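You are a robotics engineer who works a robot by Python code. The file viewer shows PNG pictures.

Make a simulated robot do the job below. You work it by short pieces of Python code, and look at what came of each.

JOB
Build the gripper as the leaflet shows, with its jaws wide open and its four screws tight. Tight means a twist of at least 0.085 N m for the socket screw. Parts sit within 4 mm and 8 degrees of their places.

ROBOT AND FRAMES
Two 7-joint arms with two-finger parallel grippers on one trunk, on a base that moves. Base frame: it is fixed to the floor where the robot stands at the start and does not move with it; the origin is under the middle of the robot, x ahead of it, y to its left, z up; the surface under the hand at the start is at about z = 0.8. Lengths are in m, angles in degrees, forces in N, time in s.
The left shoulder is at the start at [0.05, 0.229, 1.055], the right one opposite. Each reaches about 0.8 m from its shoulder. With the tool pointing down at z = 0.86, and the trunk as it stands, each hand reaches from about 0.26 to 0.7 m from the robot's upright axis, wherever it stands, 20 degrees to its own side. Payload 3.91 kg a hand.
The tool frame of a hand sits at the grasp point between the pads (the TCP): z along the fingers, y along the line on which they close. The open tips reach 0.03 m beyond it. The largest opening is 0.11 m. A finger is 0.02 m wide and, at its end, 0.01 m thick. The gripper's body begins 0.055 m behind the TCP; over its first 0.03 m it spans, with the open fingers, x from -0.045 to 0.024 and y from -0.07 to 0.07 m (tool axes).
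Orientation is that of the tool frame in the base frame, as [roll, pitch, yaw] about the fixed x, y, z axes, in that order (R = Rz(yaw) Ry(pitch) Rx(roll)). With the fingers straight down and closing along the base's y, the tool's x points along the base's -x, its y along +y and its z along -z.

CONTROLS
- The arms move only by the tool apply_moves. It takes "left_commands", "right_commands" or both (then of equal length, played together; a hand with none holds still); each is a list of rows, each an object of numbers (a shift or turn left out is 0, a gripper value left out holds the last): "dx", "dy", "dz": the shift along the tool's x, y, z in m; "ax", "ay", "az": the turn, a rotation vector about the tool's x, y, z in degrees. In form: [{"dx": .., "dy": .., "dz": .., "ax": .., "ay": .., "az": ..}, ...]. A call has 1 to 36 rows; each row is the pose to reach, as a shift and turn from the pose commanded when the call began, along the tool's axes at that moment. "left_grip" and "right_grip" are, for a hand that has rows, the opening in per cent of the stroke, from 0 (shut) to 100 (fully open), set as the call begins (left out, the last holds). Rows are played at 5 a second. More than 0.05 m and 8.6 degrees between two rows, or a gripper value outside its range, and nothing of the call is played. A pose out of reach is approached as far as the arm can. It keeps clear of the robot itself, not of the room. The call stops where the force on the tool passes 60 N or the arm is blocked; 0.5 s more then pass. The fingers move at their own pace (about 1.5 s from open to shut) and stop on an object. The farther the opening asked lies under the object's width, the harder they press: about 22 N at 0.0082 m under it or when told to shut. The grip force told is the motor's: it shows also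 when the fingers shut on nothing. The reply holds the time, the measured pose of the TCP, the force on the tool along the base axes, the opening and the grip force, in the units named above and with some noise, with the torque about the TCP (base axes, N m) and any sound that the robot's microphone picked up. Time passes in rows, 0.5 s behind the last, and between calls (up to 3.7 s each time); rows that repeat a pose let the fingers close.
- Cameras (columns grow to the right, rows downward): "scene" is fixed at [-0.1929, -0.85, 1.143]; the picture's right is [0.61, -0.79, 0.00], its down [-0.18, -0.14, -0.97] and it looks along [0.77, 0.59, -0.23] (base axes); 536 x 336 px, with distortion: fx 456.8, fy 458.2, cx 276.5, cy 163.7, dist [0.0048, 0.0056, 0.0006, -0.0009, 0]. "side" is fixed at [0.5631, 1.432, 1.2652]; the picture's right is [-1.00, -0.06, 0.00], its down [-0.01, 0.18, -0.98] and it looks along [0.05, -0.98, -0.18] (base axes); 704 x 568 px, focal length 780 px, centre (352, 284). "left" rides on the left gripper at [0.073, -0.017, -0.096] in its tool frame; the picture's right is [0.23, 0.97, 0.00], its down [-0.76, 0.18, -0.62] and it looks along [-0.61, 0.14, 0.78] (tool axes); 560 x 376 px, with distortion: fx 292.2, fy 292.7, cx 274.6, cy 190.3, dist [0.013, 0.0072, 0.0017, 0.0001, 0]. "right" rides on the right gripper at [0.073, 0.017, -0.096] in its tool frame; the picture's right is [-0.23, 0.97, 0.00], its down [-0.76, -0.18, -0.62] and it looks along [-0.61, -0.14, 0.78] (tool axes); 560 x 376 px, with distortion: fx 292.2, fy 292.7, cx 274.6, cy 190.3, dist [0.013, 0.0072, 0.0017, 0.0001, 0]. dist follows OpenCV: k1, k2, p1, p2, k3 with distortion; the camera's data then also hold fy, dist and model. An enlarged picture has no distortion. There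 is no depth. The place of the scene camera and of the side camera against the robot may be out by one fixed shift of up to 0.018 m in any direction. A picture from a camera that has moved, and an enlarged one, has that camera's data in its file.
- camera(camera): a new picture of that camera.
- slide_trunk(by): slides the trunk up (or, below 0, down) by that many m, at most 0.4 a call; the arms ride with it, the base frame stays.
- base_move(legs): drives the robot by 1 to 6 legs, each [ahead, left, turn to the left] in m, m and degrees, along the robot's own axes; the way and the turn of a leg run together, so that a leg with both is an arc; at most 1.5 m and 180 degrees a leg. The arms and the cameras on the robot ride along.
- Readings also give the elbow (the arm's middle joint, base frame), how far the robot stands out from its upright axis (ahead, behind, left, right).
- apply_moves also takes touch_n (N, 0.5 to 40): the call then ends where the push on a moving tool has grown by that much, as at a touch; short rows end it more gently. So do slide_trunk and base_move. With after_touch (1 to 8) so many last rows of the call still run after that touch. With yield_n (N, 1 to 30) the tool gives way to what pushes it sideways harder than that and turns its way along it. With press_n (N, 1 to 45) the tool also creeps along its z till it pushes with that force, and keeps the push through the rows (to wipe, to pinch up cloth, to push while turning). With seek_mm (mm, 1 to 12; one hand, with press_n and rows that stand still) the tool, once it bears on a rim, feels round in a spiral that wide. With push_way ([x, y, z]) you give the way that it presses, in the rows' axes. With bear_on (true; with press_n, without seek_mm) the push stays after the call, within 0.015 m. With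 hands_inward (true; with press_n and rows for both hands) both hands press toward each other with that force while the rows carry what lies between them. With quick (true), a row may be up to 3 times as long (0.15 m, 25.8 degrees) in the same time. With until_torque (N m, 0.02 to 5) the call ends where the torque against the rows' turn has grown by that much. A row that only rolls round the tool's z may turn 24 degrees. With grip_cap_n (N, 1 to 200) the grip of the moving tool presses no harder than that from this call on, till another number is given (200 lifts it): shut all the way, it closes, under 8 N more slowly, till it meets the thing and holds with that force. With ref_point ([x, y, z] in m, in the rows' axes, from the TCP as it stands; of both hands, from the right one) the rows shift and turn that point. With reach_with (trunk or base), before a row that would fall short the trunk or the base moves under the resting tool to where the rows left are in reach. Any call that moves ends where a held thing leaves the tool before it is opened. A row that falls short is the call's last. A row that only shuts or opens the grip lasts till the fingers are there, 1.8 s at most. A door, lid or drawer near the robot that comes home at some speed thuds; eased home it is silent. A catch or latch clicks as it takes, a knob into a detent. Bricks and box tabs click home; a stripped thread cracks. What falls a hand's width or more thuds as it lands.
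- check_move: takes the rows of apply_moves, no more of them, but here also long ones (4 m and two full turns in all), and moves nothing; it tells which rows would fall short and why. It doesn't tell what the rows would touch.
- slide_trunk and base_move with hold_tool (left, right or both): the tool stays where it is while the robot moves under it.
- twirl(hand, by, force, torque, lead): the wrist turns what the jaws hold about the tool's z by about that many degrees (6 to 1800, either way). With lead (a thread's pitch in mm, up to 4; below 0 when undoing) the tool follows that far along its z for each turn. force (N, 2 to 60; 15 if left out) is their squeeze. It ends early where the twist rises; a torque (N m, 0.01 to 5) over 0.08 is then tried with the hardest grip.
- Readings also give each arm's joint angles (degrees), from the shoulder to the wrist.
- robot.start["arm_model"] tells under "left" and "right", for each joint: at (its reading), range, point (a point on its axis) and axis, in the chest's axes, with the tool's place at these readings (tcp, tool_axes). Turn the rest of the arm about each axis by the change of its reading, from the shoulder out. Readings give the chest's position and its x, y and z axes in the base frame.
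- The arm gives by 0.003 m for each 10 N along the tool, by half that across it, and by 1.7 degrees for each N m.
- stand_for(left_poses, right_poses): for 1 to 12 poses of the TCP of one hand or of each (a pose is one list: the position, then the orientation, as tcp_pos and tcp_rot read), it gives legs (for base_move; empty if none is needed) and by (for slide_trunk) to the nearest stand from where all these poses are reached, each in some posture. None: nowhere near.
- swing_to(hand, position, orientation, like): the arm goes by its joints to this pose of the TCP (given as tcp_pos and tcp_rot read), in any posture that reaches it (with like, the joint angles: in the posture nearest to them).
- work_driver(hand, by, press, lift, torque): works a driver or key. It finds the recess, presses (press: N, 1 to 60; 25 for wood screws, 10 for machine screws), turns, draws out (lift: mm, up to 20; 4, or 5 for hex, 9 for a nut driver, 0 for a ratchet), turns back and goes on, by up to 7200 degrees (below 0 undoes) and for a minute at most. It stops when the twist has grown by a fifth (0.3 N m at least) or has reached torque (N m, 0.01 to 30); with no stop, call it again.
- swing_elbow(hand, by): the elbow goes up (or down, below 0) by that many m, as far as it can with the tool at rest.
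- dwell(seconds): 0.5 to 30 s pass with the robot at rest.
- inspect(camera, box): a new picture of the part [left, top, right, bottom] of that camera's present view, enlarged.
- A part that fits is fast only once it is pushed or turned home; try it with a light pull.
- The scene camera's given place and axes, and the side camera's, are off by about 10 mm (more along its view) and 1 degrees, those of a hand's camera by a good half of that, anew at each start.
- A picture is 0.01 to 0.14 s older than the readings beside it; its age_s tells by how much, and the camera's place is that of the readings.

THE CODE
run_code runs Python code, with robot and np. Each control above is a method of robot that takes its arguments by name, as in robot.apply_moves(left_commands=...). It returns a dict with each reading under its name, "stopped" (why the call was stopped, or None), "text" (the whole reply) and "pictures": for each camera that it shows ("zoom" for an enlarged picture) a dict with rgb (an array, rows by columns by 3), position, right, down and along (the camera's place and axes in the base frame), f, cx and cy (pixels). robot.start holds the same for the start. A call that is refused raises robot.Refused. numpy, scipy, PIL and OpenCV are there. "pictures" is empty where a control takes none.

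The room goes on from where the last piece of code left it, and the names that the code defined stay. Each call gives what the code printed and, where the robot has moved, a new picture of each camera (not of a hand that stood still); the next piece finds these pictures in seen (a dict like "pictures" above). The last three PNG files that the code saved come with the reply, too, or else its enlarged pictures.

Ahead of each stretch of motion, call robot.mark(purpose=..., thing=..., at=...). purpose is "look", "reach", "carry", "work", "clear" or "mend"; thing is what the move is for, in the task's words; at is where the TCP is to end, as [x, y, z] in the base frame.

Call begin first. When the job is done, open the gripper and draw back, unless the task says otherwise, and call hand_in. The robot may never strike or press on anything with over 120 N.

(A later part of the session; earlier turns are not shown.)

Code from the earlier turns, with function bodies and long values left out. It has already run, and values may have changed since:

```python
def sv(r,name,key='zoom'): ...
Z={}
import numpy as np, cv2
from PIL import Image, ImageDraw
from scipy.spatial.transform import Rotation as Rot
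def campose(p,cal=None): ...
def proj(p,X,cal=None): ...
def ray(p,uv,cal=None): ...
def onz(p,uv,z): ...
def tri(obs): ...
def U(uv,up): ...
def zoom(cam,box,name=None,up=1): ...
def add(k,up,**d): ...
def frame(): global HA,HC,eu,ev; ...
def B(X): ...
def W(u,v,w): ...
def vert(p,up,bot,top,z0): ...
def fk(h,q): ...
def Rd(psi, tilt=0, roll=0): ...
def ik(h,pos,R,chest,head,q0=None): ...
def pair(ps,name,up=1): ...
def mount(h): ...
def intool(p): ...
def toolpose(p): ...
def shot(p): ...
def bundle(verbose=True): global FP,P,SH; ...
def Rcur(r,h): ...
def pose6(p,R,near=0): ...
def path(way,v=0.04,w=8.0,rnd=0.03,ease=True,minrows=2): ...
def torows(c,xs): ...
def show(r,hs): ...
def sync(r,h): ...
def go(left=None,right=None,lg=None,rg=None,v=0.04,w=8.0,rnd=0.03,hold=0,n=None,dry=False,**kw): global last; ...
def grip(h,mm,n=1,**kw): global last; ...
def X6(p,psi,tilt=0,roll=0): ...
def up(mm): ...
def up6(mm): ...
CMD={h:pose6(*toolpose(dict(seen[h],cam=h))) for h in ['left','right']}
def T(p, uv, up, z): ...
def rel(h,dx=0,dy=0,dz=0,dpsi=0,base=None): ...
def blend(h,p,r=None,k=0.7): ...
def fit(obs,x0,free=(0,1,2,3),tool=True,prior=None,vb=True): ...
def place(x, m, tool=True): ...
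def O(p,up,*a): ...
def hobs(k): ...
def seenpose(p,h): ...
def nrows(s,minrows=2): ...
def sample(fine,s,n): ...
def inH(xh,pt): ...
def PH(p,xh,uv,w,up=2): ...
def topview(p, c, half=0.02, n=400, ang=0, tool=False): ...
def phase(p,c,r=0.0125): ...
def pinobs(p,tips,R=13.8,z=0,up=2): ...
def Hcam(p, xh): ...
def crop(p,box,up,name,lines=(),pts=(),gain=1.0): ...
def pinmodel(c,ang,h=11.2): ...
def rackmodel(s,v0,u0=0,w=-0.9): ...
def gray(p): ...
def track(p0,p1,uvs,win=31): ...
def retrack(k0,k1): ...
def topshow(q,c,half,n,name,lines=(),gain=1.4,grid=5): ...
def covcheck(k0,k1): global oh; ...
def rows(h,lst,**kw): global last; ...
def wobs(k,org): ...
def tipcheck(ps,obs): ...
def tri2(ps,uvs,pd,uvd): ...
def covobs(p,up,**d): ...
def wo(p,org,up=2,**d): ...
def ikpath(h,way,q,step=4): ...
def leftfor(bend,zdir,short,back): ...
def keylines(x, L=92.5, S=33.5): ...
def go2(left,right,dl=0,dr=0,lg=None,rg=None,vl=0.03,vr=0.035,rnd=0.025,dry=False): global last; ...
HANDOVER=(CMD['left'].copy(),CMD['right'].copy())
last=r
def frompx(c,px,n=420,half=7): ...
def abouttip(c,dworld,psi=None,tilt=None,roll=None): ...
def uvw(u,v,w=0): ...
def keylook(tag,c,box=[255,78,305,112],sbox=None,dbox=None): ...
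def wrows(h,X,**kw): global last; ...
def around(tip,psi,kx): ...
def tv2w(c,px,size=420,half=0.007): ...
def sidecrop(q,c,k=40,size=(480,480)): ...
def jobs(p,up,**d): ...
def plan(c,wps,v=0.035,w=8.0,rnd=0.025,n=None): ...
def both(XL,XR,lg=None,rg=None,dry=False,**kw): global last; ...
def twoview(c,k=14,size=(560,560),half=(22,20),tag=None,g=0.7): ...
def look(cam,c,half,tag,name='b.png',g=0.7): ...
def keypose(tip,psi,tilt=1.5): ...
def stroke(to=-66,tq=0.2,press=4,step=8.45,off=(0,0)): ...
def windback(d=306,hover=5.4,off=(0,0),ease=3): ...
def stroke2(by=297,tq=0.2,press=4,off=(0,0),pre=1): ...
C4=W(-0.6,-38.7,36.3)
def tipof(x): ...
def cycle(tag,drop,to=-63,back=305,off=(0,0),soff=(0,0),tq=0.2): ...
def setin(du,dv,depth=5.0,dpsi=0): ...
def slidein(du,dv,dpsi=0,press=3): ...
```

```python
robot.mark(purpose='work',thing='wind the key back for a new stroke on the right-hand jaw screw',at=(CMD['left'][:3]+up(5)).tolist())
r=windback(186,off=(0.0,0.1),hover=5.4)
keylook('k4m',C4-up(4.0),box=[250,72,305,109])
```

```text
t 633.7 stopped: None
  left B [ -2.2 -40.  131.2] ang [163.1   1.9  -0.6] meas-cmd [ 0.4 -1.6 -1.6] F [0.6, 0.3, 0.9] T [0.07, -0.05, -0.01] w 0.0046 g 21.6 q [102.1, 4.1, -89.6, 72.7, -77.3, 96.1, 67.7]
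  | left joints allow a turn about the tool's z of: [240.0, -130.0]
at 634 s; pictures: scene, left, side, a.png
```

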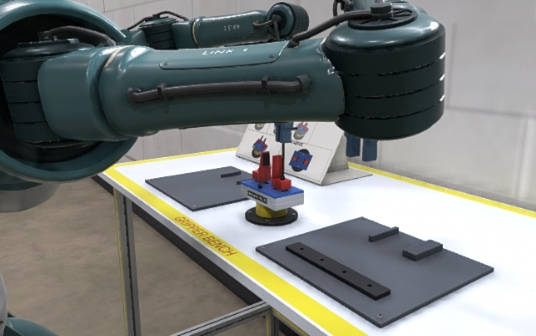

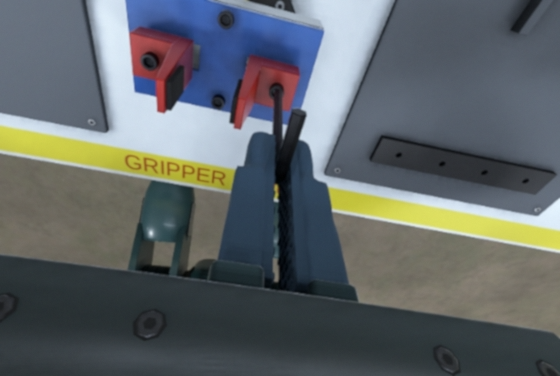

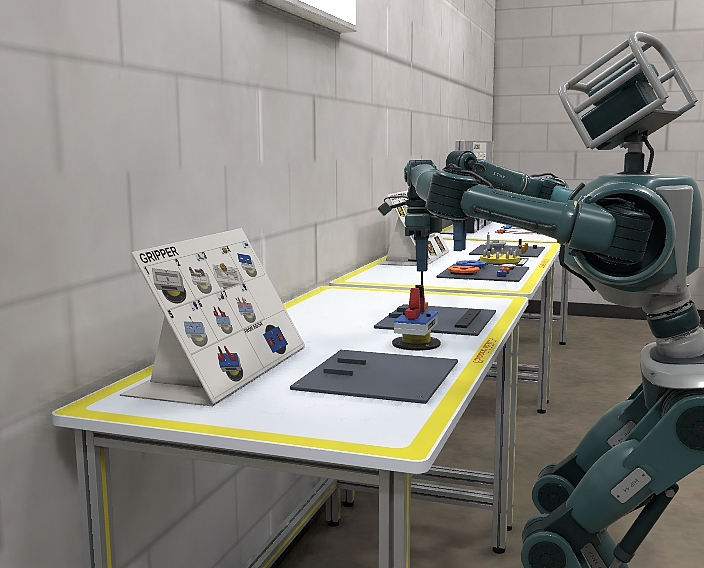

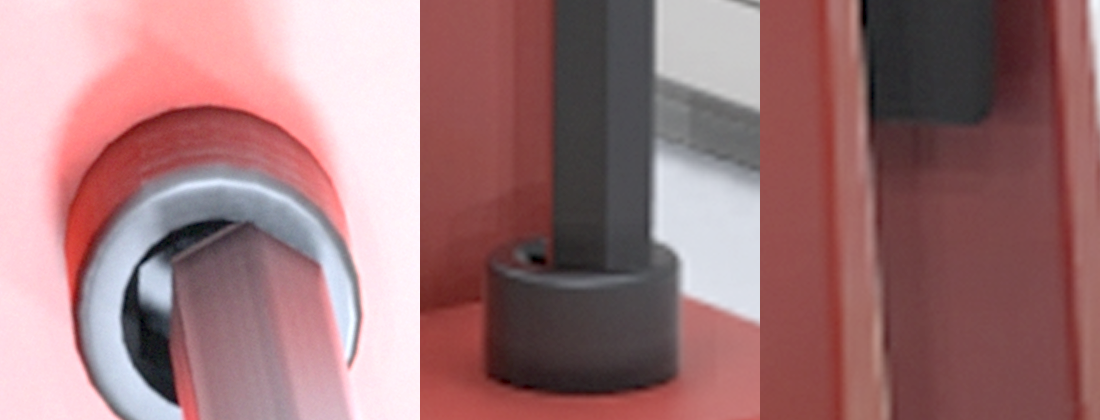

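```python
robot.mark(purpose='work',thing='hex key into the right-hand jaw screw',at=(CMD['left'][:3]+uvw(-0.35,1.15,-4)).tolist())
r=slidein(-0.35,1.15)
keylook('k4n',C4-up(4.0),box=[250,74,305,111]); print(CMD['left'])
```

```text
t 635.0 stopped: None
  left B [ -1.9 -40.4 126.6] ang [163.    1.8  -0.5] meas-cmd [ 0.7 -3.3 -6.2] F [0.0, 0.6, 3.5] T [0.05, -0.01, 0.02] w 0.0046 g 22.3 q [101.8, 4.4, -89.8, 73.3, -77.5, 95.6, 67.8]
  | left joints allow a turn about the tool's z of: [240.0, -130.0]
sank 4.5999999999999375
[  0.50254117  -0.32808192   0.9888     163.           1.8
  -0.2       ]
at 635 s; pictures: scene, left, side, a.png
```

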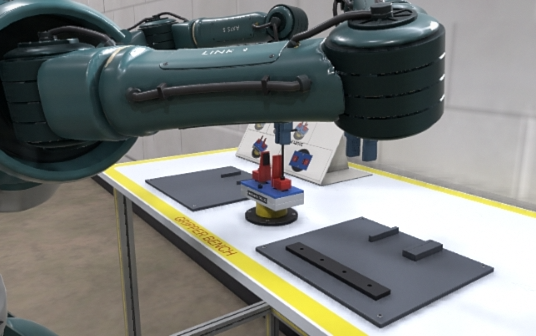

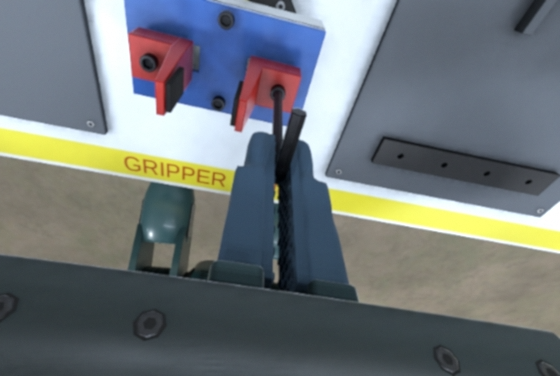

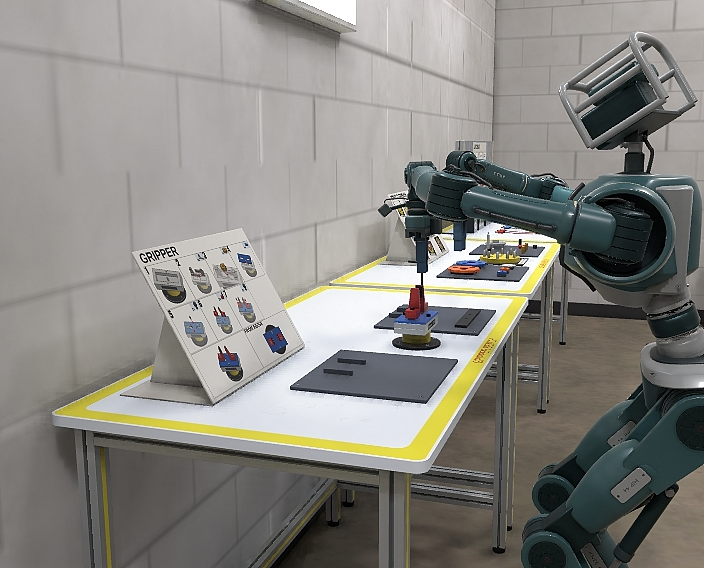

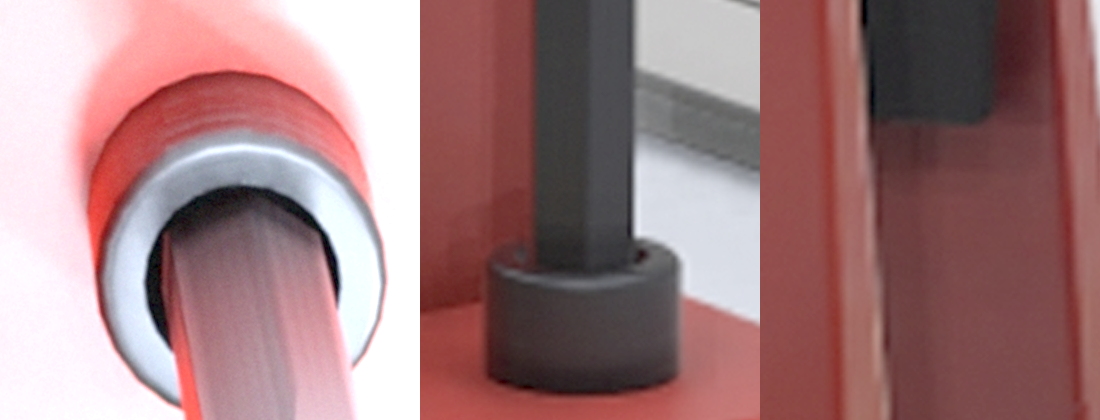

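```python
robot.mark(purpose='work',thing='tighten the right-hand jaw screw',at=CMD['left'][:3].tolist())
c=CMD['left'].copy()
X=[abouttip(c,uvw(0,0,0),psi=c[3]-6.2*k) for k in range(1,36)]
r=wrows('left',X,press_n=4,until_torque=0.2)
print([l for l in r['text'].split('\n') if 'sound' in l or 'heard' in l or 'crack' in l], CMD['left'])
if r['stopped'] and 'torque' in r['stopped'] and CMD['left'][3]>-55:
    c=CMD['left'].copy()
    X=[abouttip(c,uvw(0,0,0),psi=c[3]-2.5*k) for k in range(1,5)]
    r=wrows('left',X+[X[-1]],press_n=4,until_torque=0.32)
    print([l for l in r['text'].split('\n') if 'sound' in l or 'heard' in l or 'crack' in l])
twoview(W(-0.4,0,32),k=5,half=(45,40),tag='both2')
```

```text
t 643.2 stopped: stopped in row 20 (left hand): the torque grew by the amount asked; the commanded pose is now the measured one
  left B [ -2.2 -39.7 126.8] ang [46.4  2.1 -0. ] meas-cmd [ 0.1 -3.   0.2] F [-0.3, -0.1, 0.6] T [0.01, -0.04, 0.05] w 0.005 g 22.2 q [99.2, 4.5, -85.6, 75.6, -83.9, 98.5, -46.6]
  | left joints allow a turn about the tool's z of: [120.0, -220.0] / stopped in row 20 (left hand): the torque grew by the amount asked; the commanded pose is now the measured one
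[] [ 5.03100000e-01 -3.30600000e-01  9.89000000e-01  4.64000000e+01
  2.10000000e+00 -9.54166404e-15]
t 644.7 stopped: None
  left B [ -2.1 -39.3 126.8] ang [36.8  1.9 -0. ] meas-cmd [0.3 0.2 0. ] F [0.6, -0.7, 4.0] T [0.04, 0.04, 0.17] w 0.0051 g 21.8 q [98.9, 4.8, -85.3, 75.9, -84.2, 98.5, -56.1]
  | left joints allow a turn about the tool's z of: [110.0, -230.0]
[]
at 645 s; pictures: scene, left, side, a.png
```

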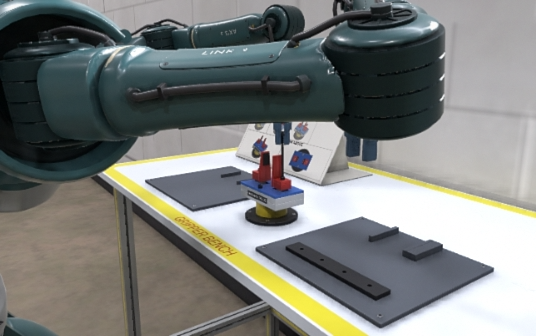

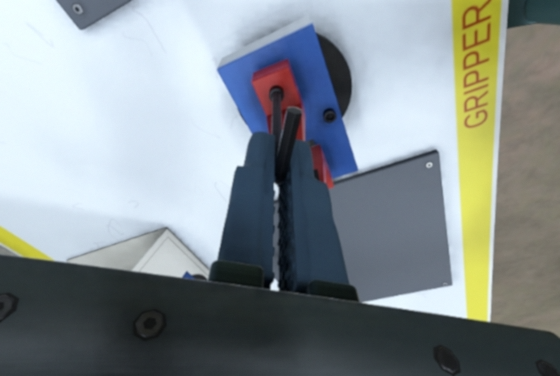

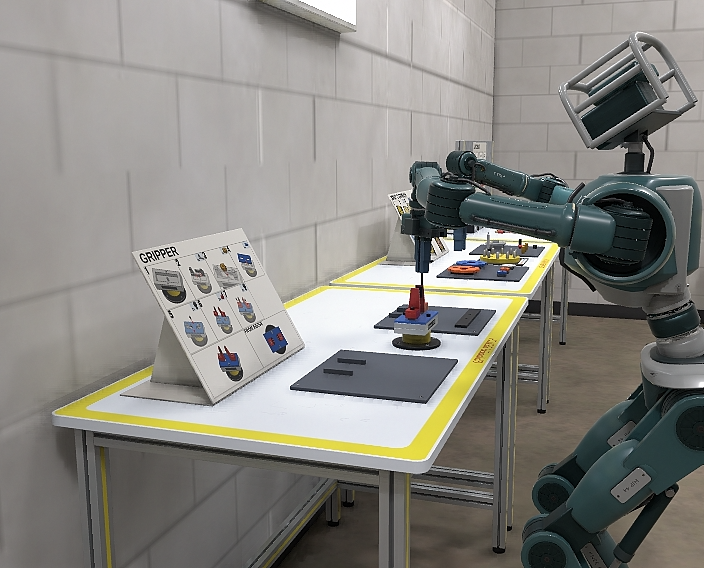

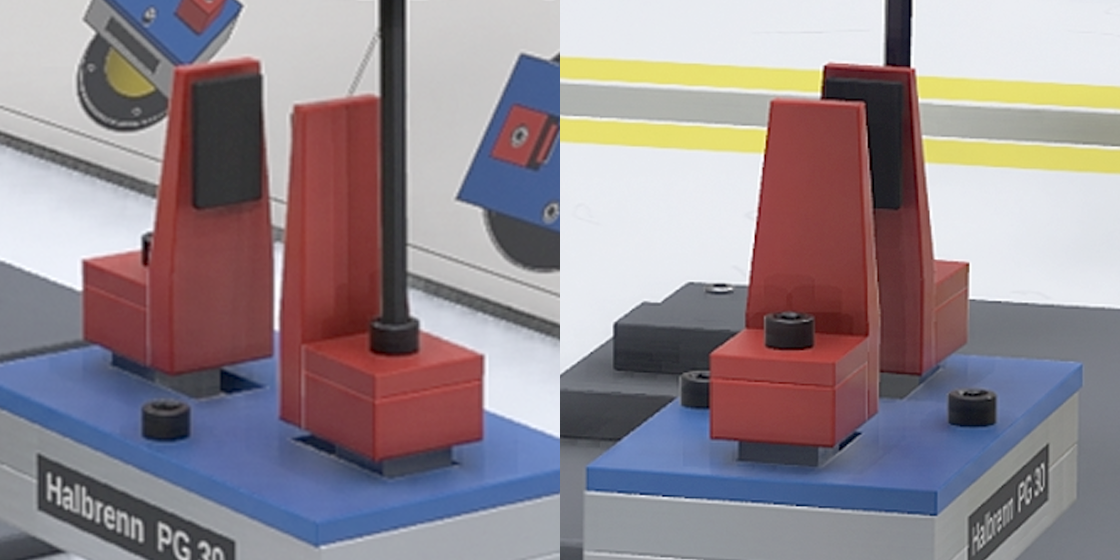

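```python
q=zoom('left',[190,5,400,185]); Z['fin1']=q
Image.fromarray(np.clip((q['rgb']/255.)**0.8*255,0,255).astype(np.uint8)).resize((1120,750),Image.LANCZOS).save('b.png')
ims=[]
for c_ in (W(-0.4,-44,8),W(-0.4,44,8)):
    twoview(c_,k=14,size=(560,360)); ims.append(np.array(Image.open('a.png')))
Image.fromarray(np.concatenate(ims,0)).save('a.png')
```

```text
at 645 s; pictures: b.png, a.png
```

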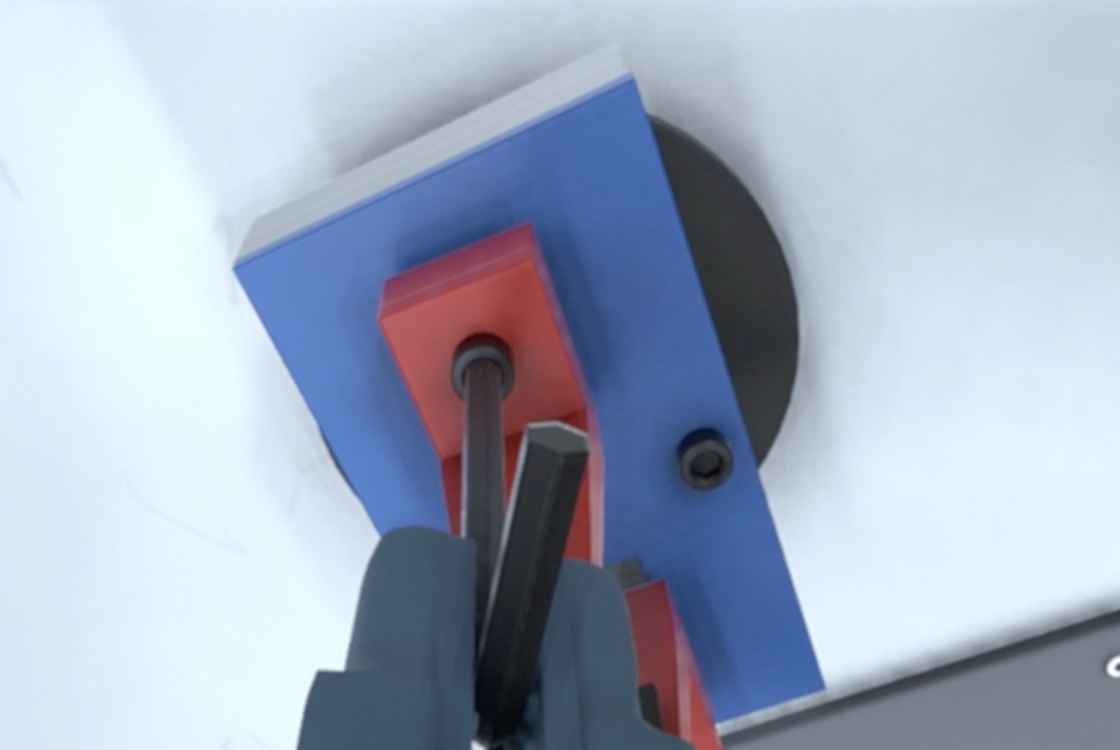

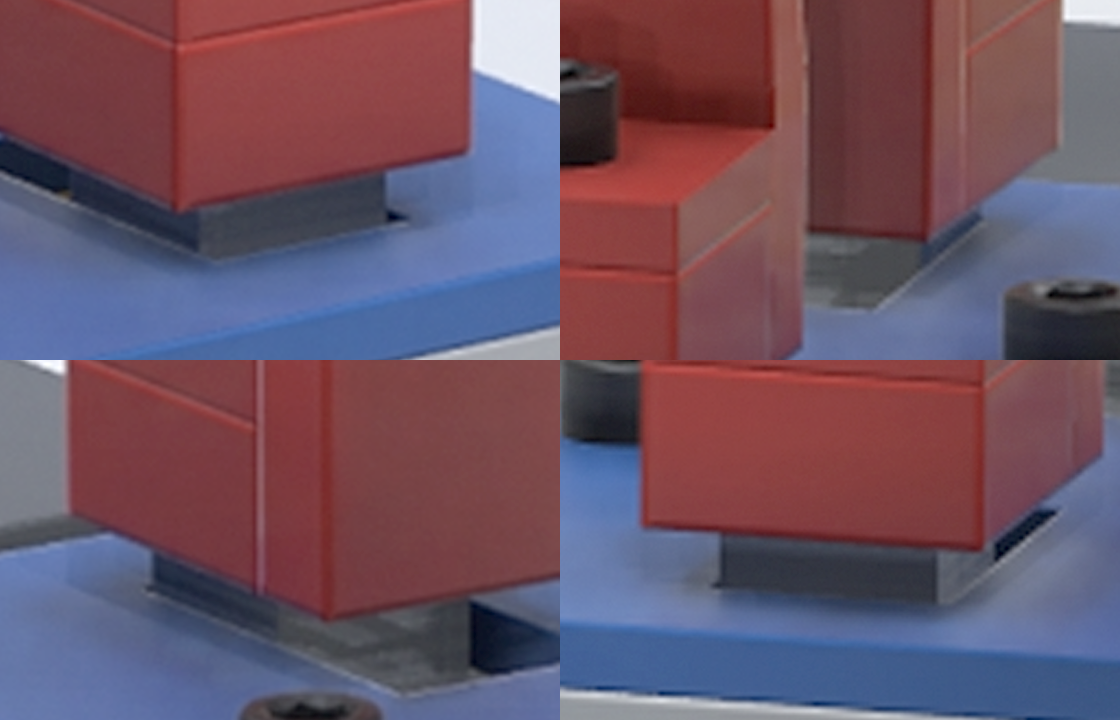

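```python
q=Z['fin1']; print(q['rgb'].shape)
ob=covobs(q,2,pm=(233,268),mm=(635,78),mp=(825,688))+O(q,2,(-26.8,0,10.5),(706,463))
xc=fit(ob,[0,0,127,-30])
print('screw',PH(q,xc,(483,372),32.5),'block corners',PH(q,xc,(378,319),26.6),PH(q,xc,(536,257),26.6))
```

```text
(375, 560, 3)
fit [-28.58  22.35 129.12 -53.06   0.     0.  ] res [1.2 1.6 1.1 0.1]
screw [ -0.22 -38.82  32.5 ] block corners [ 12.13 -50.72  26.6 ] [-13.39 -49.52  26.6 ]
at 645 s; pictures: none, as the robot has not moved
```

```python
robot.mark(purpose='work',thing='draw the jaws wide open',at=(CMD['left'][:3]+uvw(0,-2.6,0.5)).tolist())
c=CMD['left'].copy(); p0=c[3]
X=[abouttip(c,uvw(0,0,0.3),psi=p0+4),abouttip(c,uvw(0,0,0.7),psi=p0+8)]
r=wrows('left',X)
c=CMD['left'].copy()
X=[abouttip(c,uvw(0,-d,0)) for d in (0.6,1.2,1.8,2.3,2.8)]
r=wrows('left',X,touch_n=2.0)
q=zoom('left',[190,5,400,185]); Z['fin2']=q
Image.fromarray(np.clip((q['rgb']/255.)**0.8*255,0,255).astype(np.uint8)).resize((1120,750),Image.LANCZOS).save('b.png')
ims=[]
for c_ in (W(-0.4,-44,8),W(-0.4,44,8)):
    twoview(c_,k=14,size=(560,360)); ims.append(np.array(Image.open('a.png')))
Image.fromarray(np.concatenate(ims,0)).save('a.png')
```

```text
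t 645.6 stopped: None
  left B [ -2.4 -39.9 126.8] ang [44.6  1.9 -0.3] meas-cmd [-0.2 -0.2 -0.7] F [0.9, 0.9, 1.3] T [0.01, -0.05, 0.02] w 0.005 g 22.1 q [99.1, 4.6, -85.5, 75.8, -84.1, 98.4, -48.2]
  | left joints allow a turn about the tool's z of: [120.0, -220.0]
t 646.5 stopped: stopped in row 2 (left hand): the force on the tool changed by as much as was asked; the commanded pose now lies on the row's line, as far along as the tool got
  left B [ -2.3 -39.9 126.8] ang [44.6  2.  -0.2] meas-cmd [ 0.7  2.5 -0.7] F [0.9, 0.0, 0.7] T [0.02, -0.08, -0.01] w 0.0046 g 22.0 q [99.1, 4.6, -85.5, 75.8, -84.0, 98.4, -48.3]
  | left joints allow a turn about the tool's z of: [120.0, -220.0] / stopped in row 2 (left hand): the force on the tool changed by as much as was asked; the commanded pose now lies on the row's line, as far along as the tool got
at 646 s; pictures: scene, left, side, b.png, a.png
```

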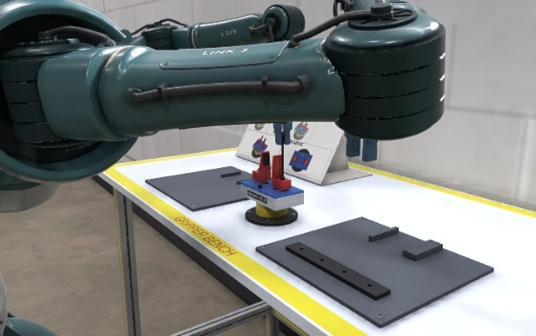

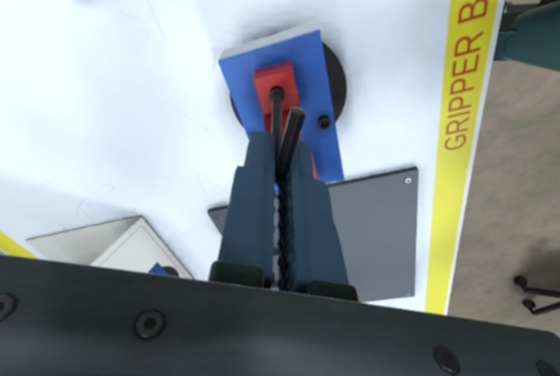

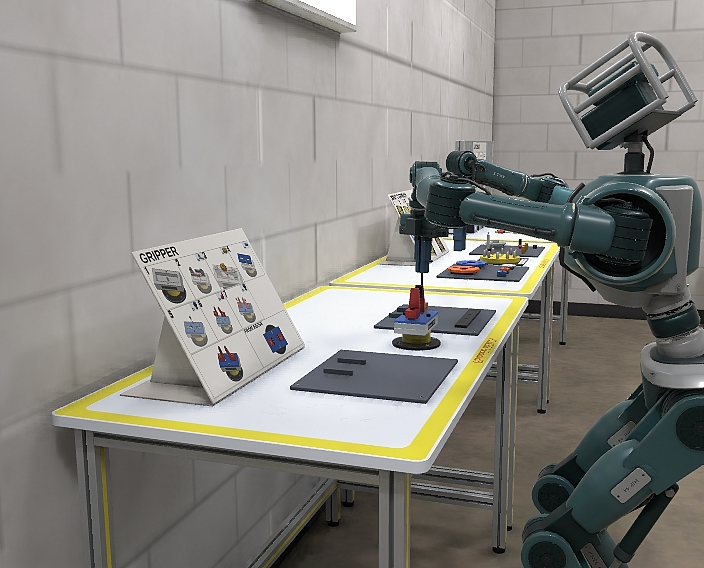

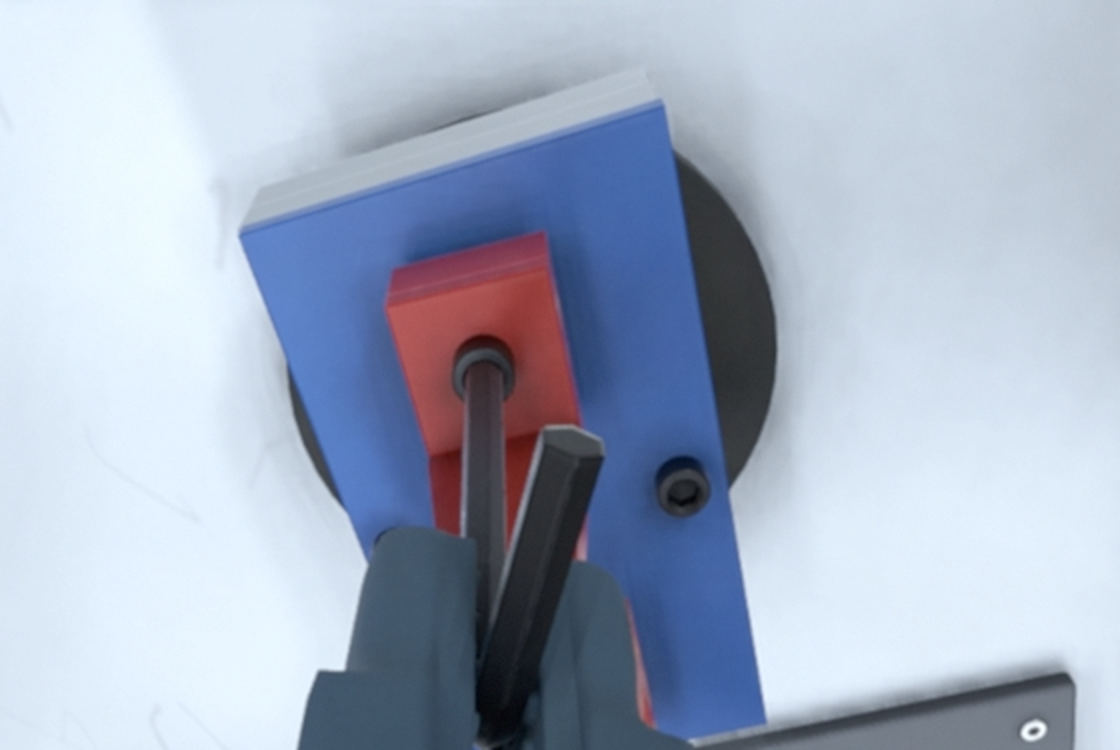

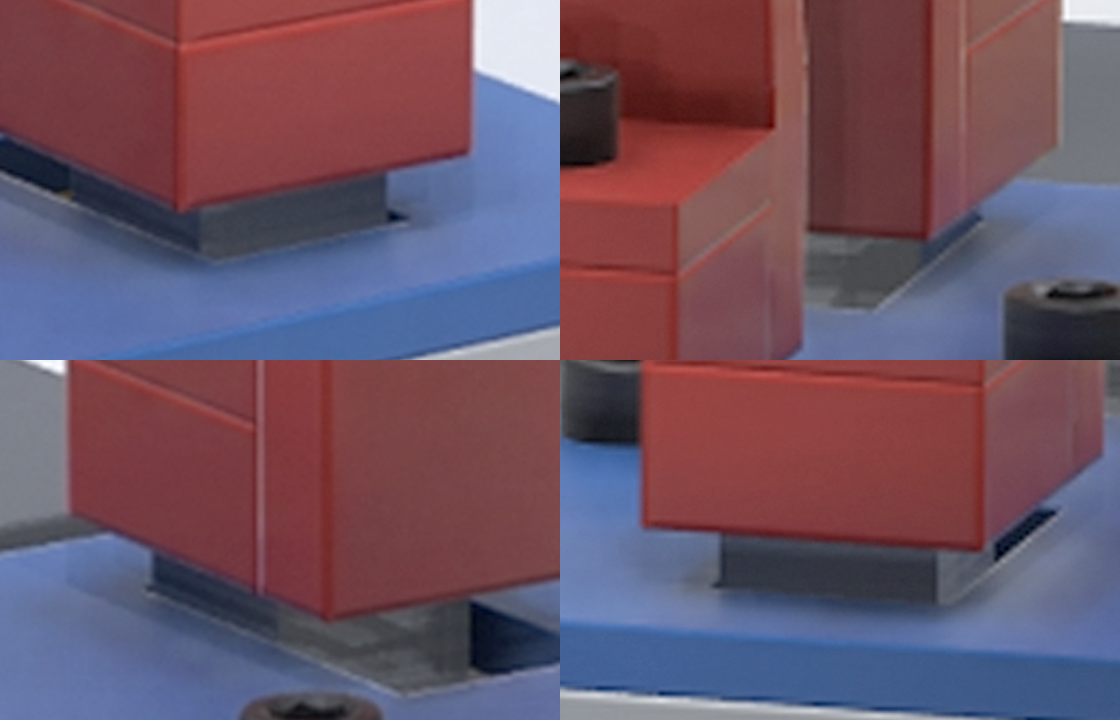

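```python
c=CMD['left'].copy()
X=[abouttip(c,uvw(0,-d,0)) for d in (0.7,1.4,2.0,2.5)]
r=wrows('left',X+[X[-1]]*2,touch_n=4.0)
print([l for l in r['text'].split('\n') if 'left_mean' in l])
q=zoom('left',[190,5,400,185]); Z['fin3']=q
Image.fromarray(np.clip((q['rgb']/255.)**0.8*255,0,255).astype(np.uint8)).resize((1120,750),Image.LANCZOS).save('b.png')
ims=[]
for c_ in (W(-0.4,-44,8),W(-0.4,44,8)):
    twoview(c_,k=14,size=(560,360)); ims.append(np.array(Image.open('a.png')))
Image.fromarray(np.concatenate(ims,0)).save('a.png')
```

```text
t 647.9 stopped: None
  left B [ -2.  -40.5 127.6] ang [44.6  2.1  0. ] meas-cmd [0.8 1.7 0.8] F [0.4, 1.8, 2.5] T [0.15, -0.04, 0.01] w 0.0046 g 22.0 q [99.1, 4.2, -85.6, 75.2, -84.0, 98.6, -48.4]
  | left joints allow a turn about the tool's z of: [120.0, -220.0]
['left_mean force: [0.32, 1.67, 2.67]']
at 648 s; pictures: scene, side, b.png, a.png
```

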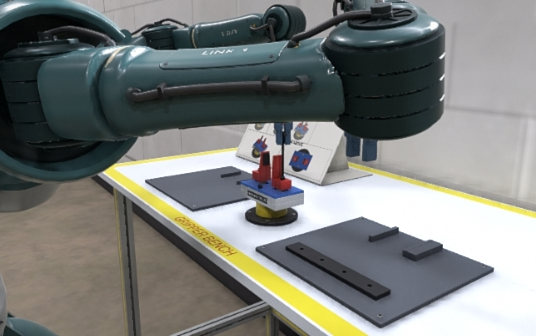

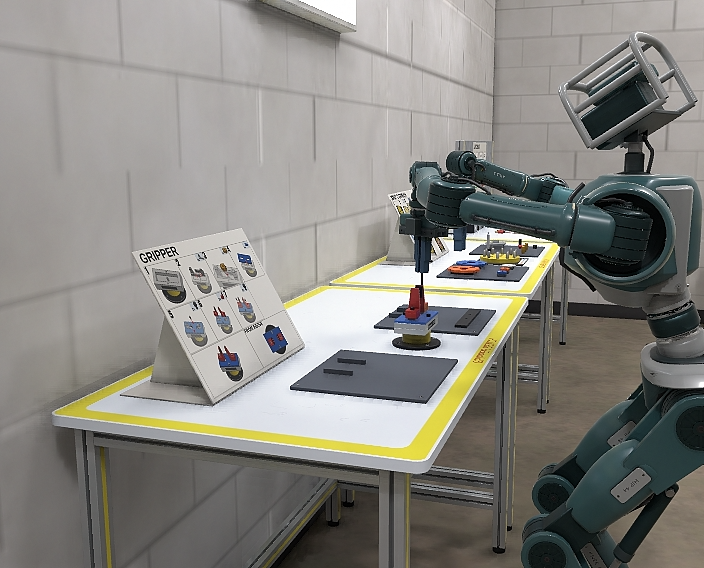

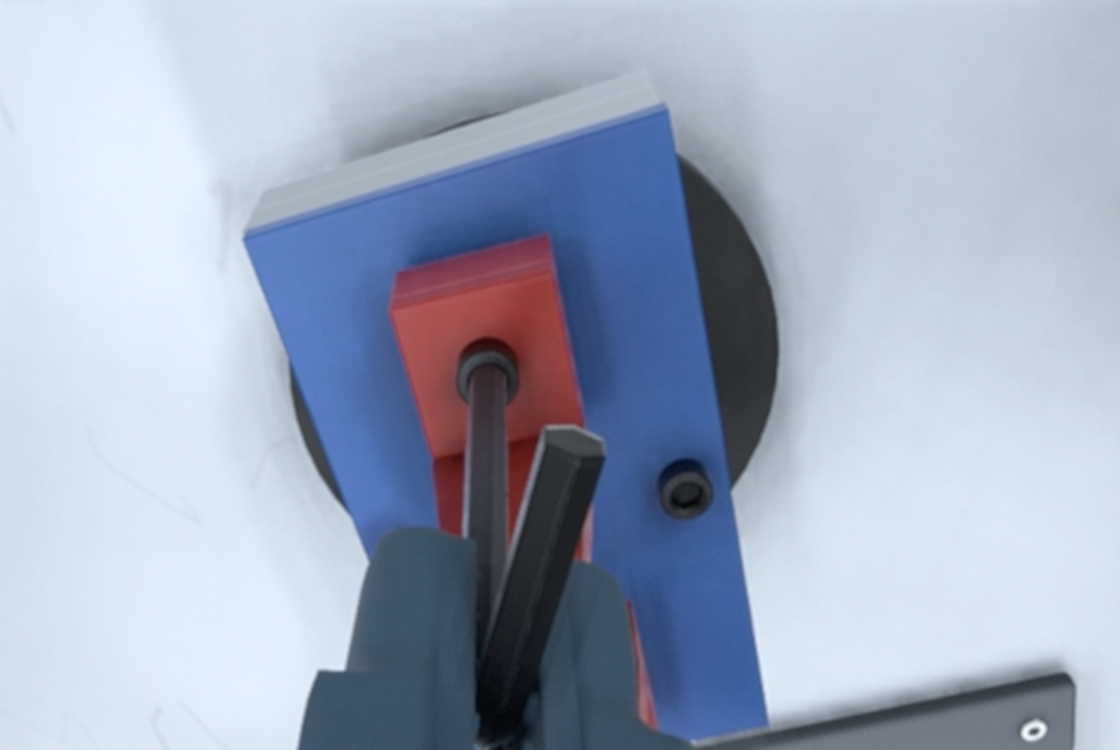

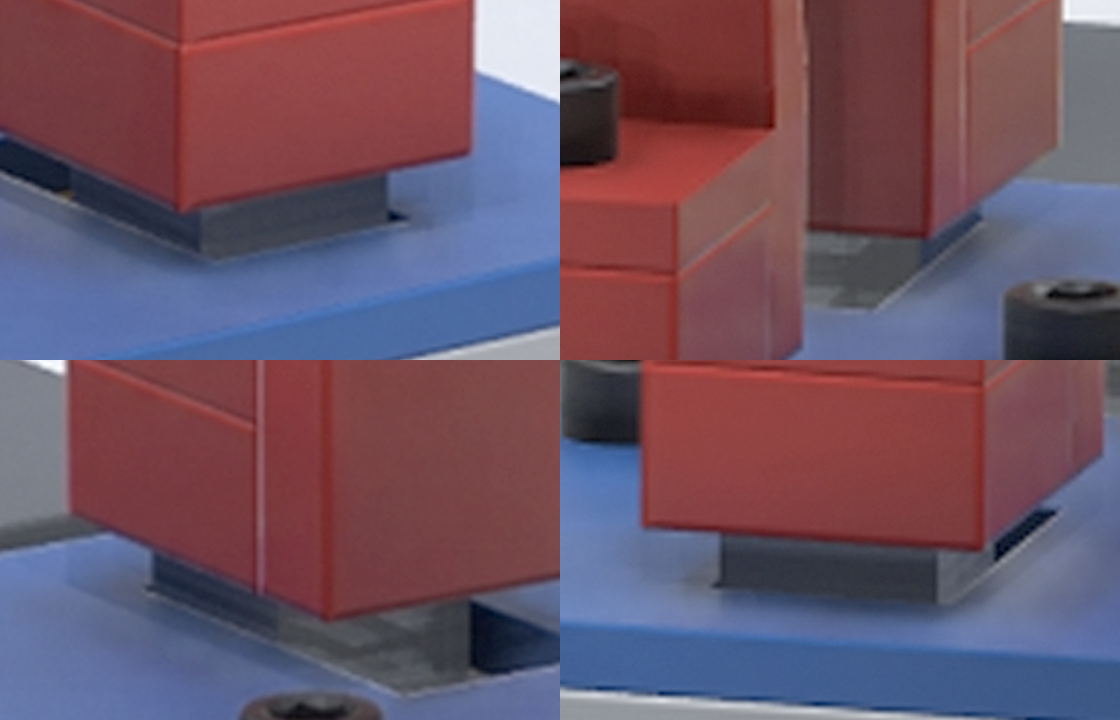

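```python
HL=HANDOVER[0].copy(); HR=HANDOVER[1].copy(); HL[2]+=0.015; HR[2]+=0.015
c=CMD['left'].copy()
XL=[abouttip(c,uvw(0,1.2,0.6)),abouttip(c,uvw(0,1.7,2.5)),abouttip(c,uvw(0,1.7,6)),abouttip(c,uvw(0,1.7,12))]
XL+=plan(XL[-1],[X6(W(-6,-41,185),40,1.5,0),X6(W(-45,-10,190),12,0,-26),HL],v=0.03,w=8.0,rnd=0.02)
pre=rel('right',0,0,-50,base=HR)
XR=[CMD['right'].copy()]*7+plan(CMD['right'],[X6(W(-47,-150,195),-250,30,0),pre],v=0.03,w=8.0,rnd=0.03)
print(len(XL),len(XR))
n=max(len(XL),len(XR))
def pts(x,key=False):
    R=Rd(*x[3:]); P_=[(0,0,30),(0,0,0),(0,0,-30)]+[(a,b,z) for a in(-45,24) for b in(-70,0,70) for z in(-55,-100,-150)]+[(95,0,-96),(73,25,-96),(73,-25,-96)]+([(3,0,97),(2,0,60)] if key else [])
    return np.array([x[:3]+R@np.array(p)/1000 for p in P_])
for i in range(n):
    a=XL[min(i,len(XL)-1)]; b=XR[min(i,len(XR)-1)]
    d=np.linalg.norm(pts(a,True)[:,None]-pts(b)[None],axis=2).min()*1000
    print(i,B(tipof(a)).round(0),B(a[:3]).round(0),B(b[:3]).round(0),round(d))
both(XL,XR,dry=True)
```

```text
17 22
0 [ -2. -41.  30.] [ -2. -41. 127.] [ -40. -280.  150.] 87
1 [ -2. -41.  32.] [ -2. -41. 129.] [ -40. -280.  150.] 88
2 [ -2. -41.  35.] [ -2. -41. 133.] [ -40. -280.  150.] 88
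3 [ -2. -41.  41.] [ -2. -41. 139.] [ -40. -280.  150.] 88
4 [ -2. -41.  47.] [ -3. -41. 145.] [ -40. -280.  150.] 87
5 [ -4. -41.  59.] [ -4. -41. 156.] [ -40. -280.  150.] 86
6 [ -5. -41.  76.] [ -6. -40. 173.] [ -40. -280.  150.] 90
7 [ -7. -41.  86.] [-12. -36. 183.] [ -40. -277.  151.] 99
8 [-10. -42.  90.] [-20. -30. 187.] [ -41. -270.  154.] 108
9 [-14. -44.  94.] [-28. -24. 188.] [ -41. -260.  157.] 114
10 [-19. -46.  97.] [-36. -17. 188.] [ -42. -246.  162.] 103
11 [-25. -47. 100.] [-43.  -9. 188.] [ -43. -229.  168.] 100
12 [-32. -47. 103.] [-49.   0. 187.] [ -44. -212.  174.] 106
13 [-39. -45. 106.] [-54.  12. 184.] [ -45. -194.  180.] 119
14 [-46. -42. 108.] [-58.  20. 182.] [ -46. -177.  186.] 129
15 [-50. -41. 110.] [-60.  26. 181.] [ -46. -159.  190.] 121
16 [-53. -40. 111.] [-62.  29. 180.] [ -46. -140.  192.] 104
17 [-53. -40. 111.] [-62.  29. 180.] [ -46. -119.  190.] 84
18 [-53. -40. 111.] [-62.  29. 180.] [-45. -98. 186.] 65
19 [-53. -40. 111.] [-62.  29. 180.] [-44. -81. 183.] 54
20 [-53. -40. 111.] [-62.  29. 180.] [-44. -70. 181.] 43
21 [-53. -40. 111.] [-62.  29. 180.] [-44. -65. 180.] 38
22 rows every row is in reach
at 648 s; pictures: scene, side
```

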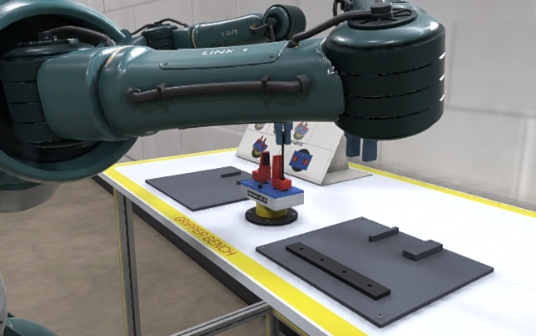

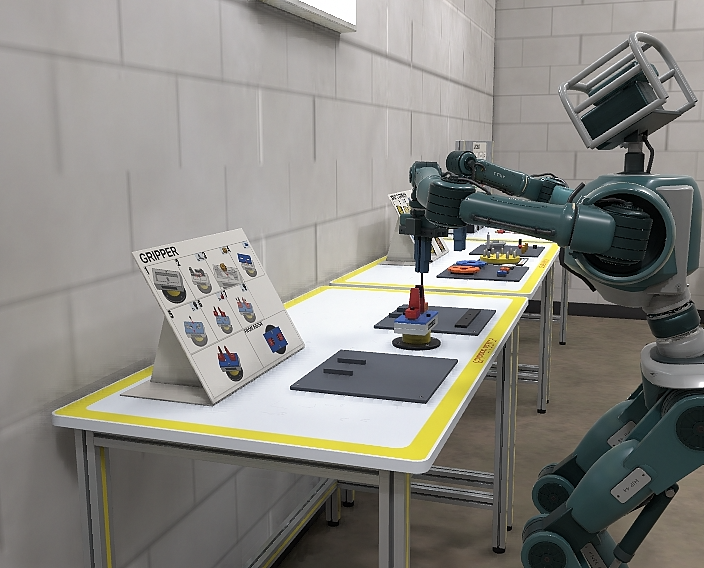

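```python
robot.mark(purpose='carry',thing='hex key, to hand it to the right hand',at=HL[:3].tolist())
r=both(XL,XR+[XR[-1]])
q=zoom('right',[130,40,430,241]); Z['ho1']=q
Image.fromarray(np.clip((q['rgb']/255.)**0.7*255,0,255).astype(np.uint8)).resize((1120,750),Image.LANCZOS).save('b.png')
q=zoom('left',[200,50,380,171]); Z['ho1l']=q
Image.fromarray(np.clip((q['rgb']/255.)**0.7*255,0,255).astype(np.uint8)).resize((1120,750),Image.LANCZOS).save('a.png')
```

```text
t 652.6 stopped: None
  left B [-61.4  31.8 181. ] ang [ -6.2  -0.1 -45.2] meas-cmd [1.  2.8 1.1] F [0.4, 0.3, -0.9] T [0.0, 0.01, 0.0] w 0.0046 g 21.6 q [81.6, 42.3, -62.2, 115.6, -79.7, 67.9, -98.1]
  right B [-44.5 -63.4 179. ] ang [-276.1   44.7    0. ] meas-cmd [-0.3  1.6 -1.4] F [0.2, 0.6, -0.5] T [0.01, 0.03, -0.03] w 0.0236 g 0.0 q [98.4, 45.1, -84.5, 102.9, -51.5, 66.0, 135.5]
  | left joints allow a turn about the tool's z of: [70.0, -330.0] / right joints allow a turn about the tool's z of: [80.0, -320.0]
at 653 s; pictures: scene, right, left, side, b.png, a.png
```

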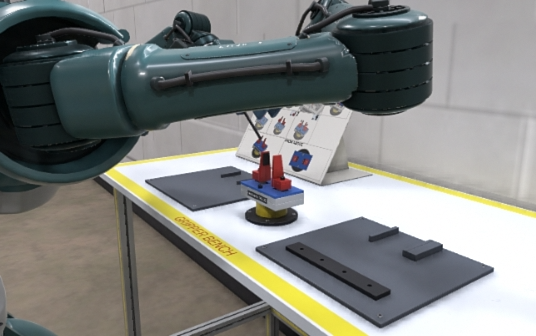

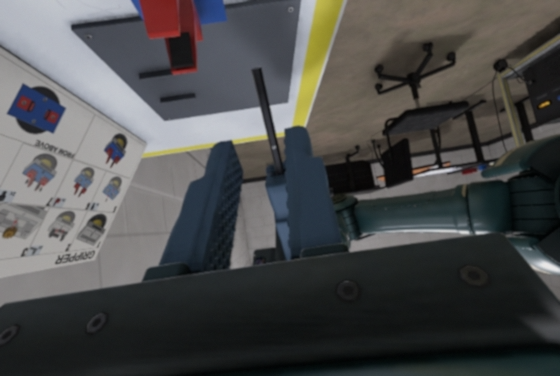

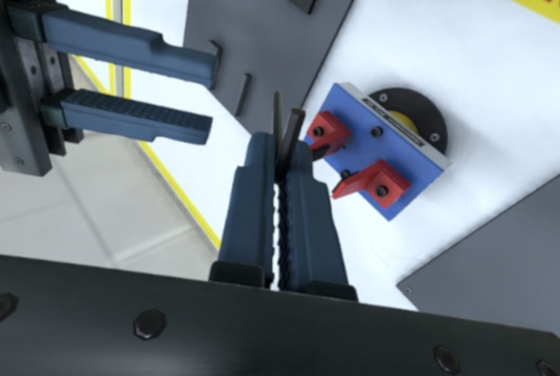

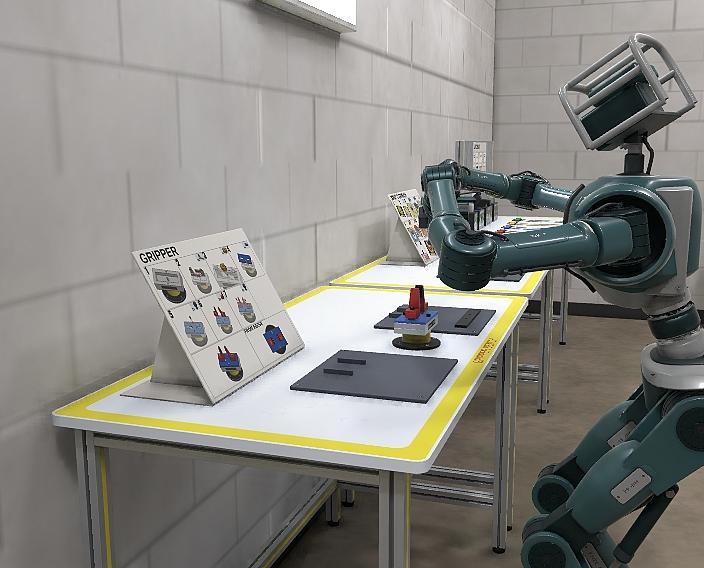

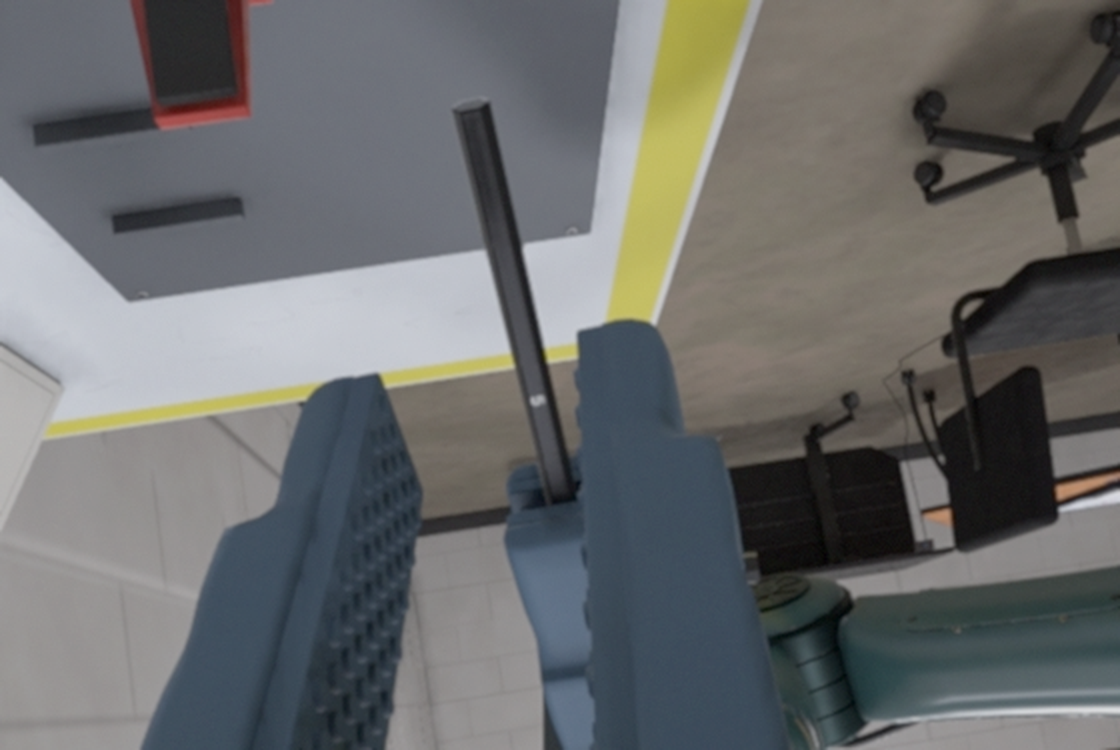

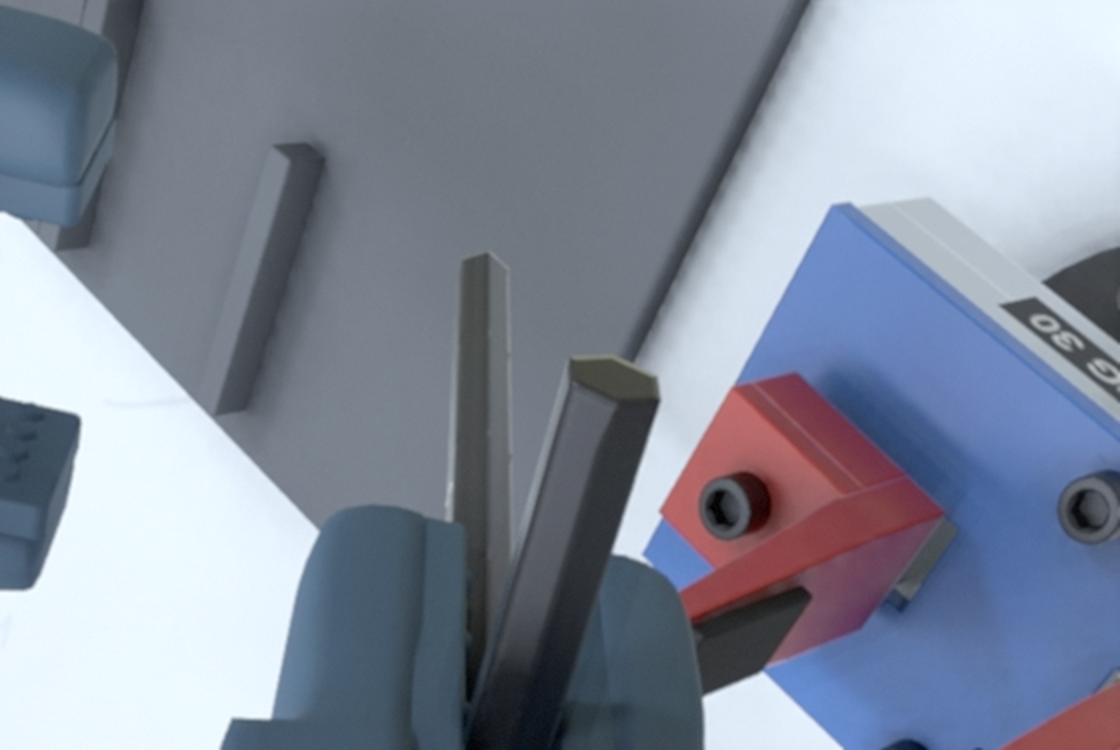

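```python
tl_,Rl=toolpose(Z['ho1l']); tr_,Rr=toolpose(Z['ho1'])
tipL=T(Z['ho1l'],(485,272),2,0.0975); print('tip in left',tipL*1000)
tipR=Rr.T@(tl_+Rl@tipL-tr_); print('tip in right (kin)',tipR*1000)
print('left axes in right',(Rr.T@Rl).round(3))
print('tri',Rr.T@(tri([(Z['ho1'],U((471,105),2)),(Z['ho1l'],U((485,272),2))])-tr_)*1000 if True else 0)
for z in (0.068,0.070,0.072): print(z,T(Z['ho1'],(471,105),2,z)*1000,T(Z['ho1'],(558,497),2,z)*1000)
print('short end in left',T(Z['ho1l'],(613,378),2,0.004)*1000)
```

```text
tip in left [2.79036625e+00 5.08330919e-02 9.75000000e+01]
tip in right (kin) [29.25576331  0.98031896 64.11350891]
left axes in right [[-0.002 -0.004  1.   ]
 [ 1.     0.001  0.002]
 [-0.001  1.     0.004]]
tri [29.08416598  1.87887496 64.23896812]
0.068 [28.35891871  2.15011562 68.        ] [-41.57138241  -0.66360785  68.        ]
0.07 [27.81228599  1.88907231 70.        ] [-42.97982092  -0.95932687  70.        ]
0.072 [27.26565327  1.62802901 72.        ] [-44.38825943  -1.25504589  72.        ]
short end in left [33.52721188 -0.68297721  4.        ]
at 653 s; pictures: none, as the robot has not moved
```

```python
c=CMD['right'].copy(); R0=Rd(*c[3:]); R1=R0@Rot.from_euler('z',1.3,degrees=True).as_matrix()
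t=pose6(c[:3]+R0@np.array([0,0.9,43.5])/1000,R1,c[3]); print(t)
robot.mark(purpose='reach',thing='hex key in the left hand',at=t[:3].tolist())
X=[c+(t-c)*k for k in (0.15,0.42,0.7,0.9,1.0)]
r=wrows('right',X)
q=zoom('right',[130,40,430,241]); Z['ho2']=q
Image.fromarray(np.clip((q['rgb']/255.)**0.7*255,0,255).astype(np.uint8)).resize((1120,750),Image.LANCZOS).save('b.png')
q=zoom('left',[200,50,380,171]); Z['ho2l']=q
Image.fromarray(np.clip((q['rgb']/255.)**0.7*255,0,255).astype(np.uint8)).resize((1120,750),Image.LANCZOS).save('a.png')
tl_,Rl=toolpose(Z['ho2l']); tr_,Rr=toolpose(Z['ho2']); print('tip in right (kin)',Rr.T@(tl_+Rl@tipL-tr_)*1000,(Rr.T@Rl).round(3))
```

```text
[   0.45847091   -0.31260009    1.01182375 -277.83816228   44.9852545
    1.29966551]
t 653.9 stopped: None
  right B [-50.3 -33.3 149.4] ang [-277.6   44.6    1. ] meas-cmd [ 0.1  1.4 -0.2] F [0.3, 1.2, 0.6] T [0.0, 0.01, 0.01] w 0.0236 g 0.1 q [96.3, 41.7, -87.0, 104.7, -55.4, 60.2, 139.0]
  | right joints allow a turn about the tool's z of: [80.0, -320.0]
tip in right (kin) [29.49631119  0.46130735 22.17027683] [[ 0.016 -0.005  1.   ]
 [ 1.     0.005 -0.016]
 [-0.005  1.     0.005]]
at 654 s; pictures: scene, right, side, b.png, a.png
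```

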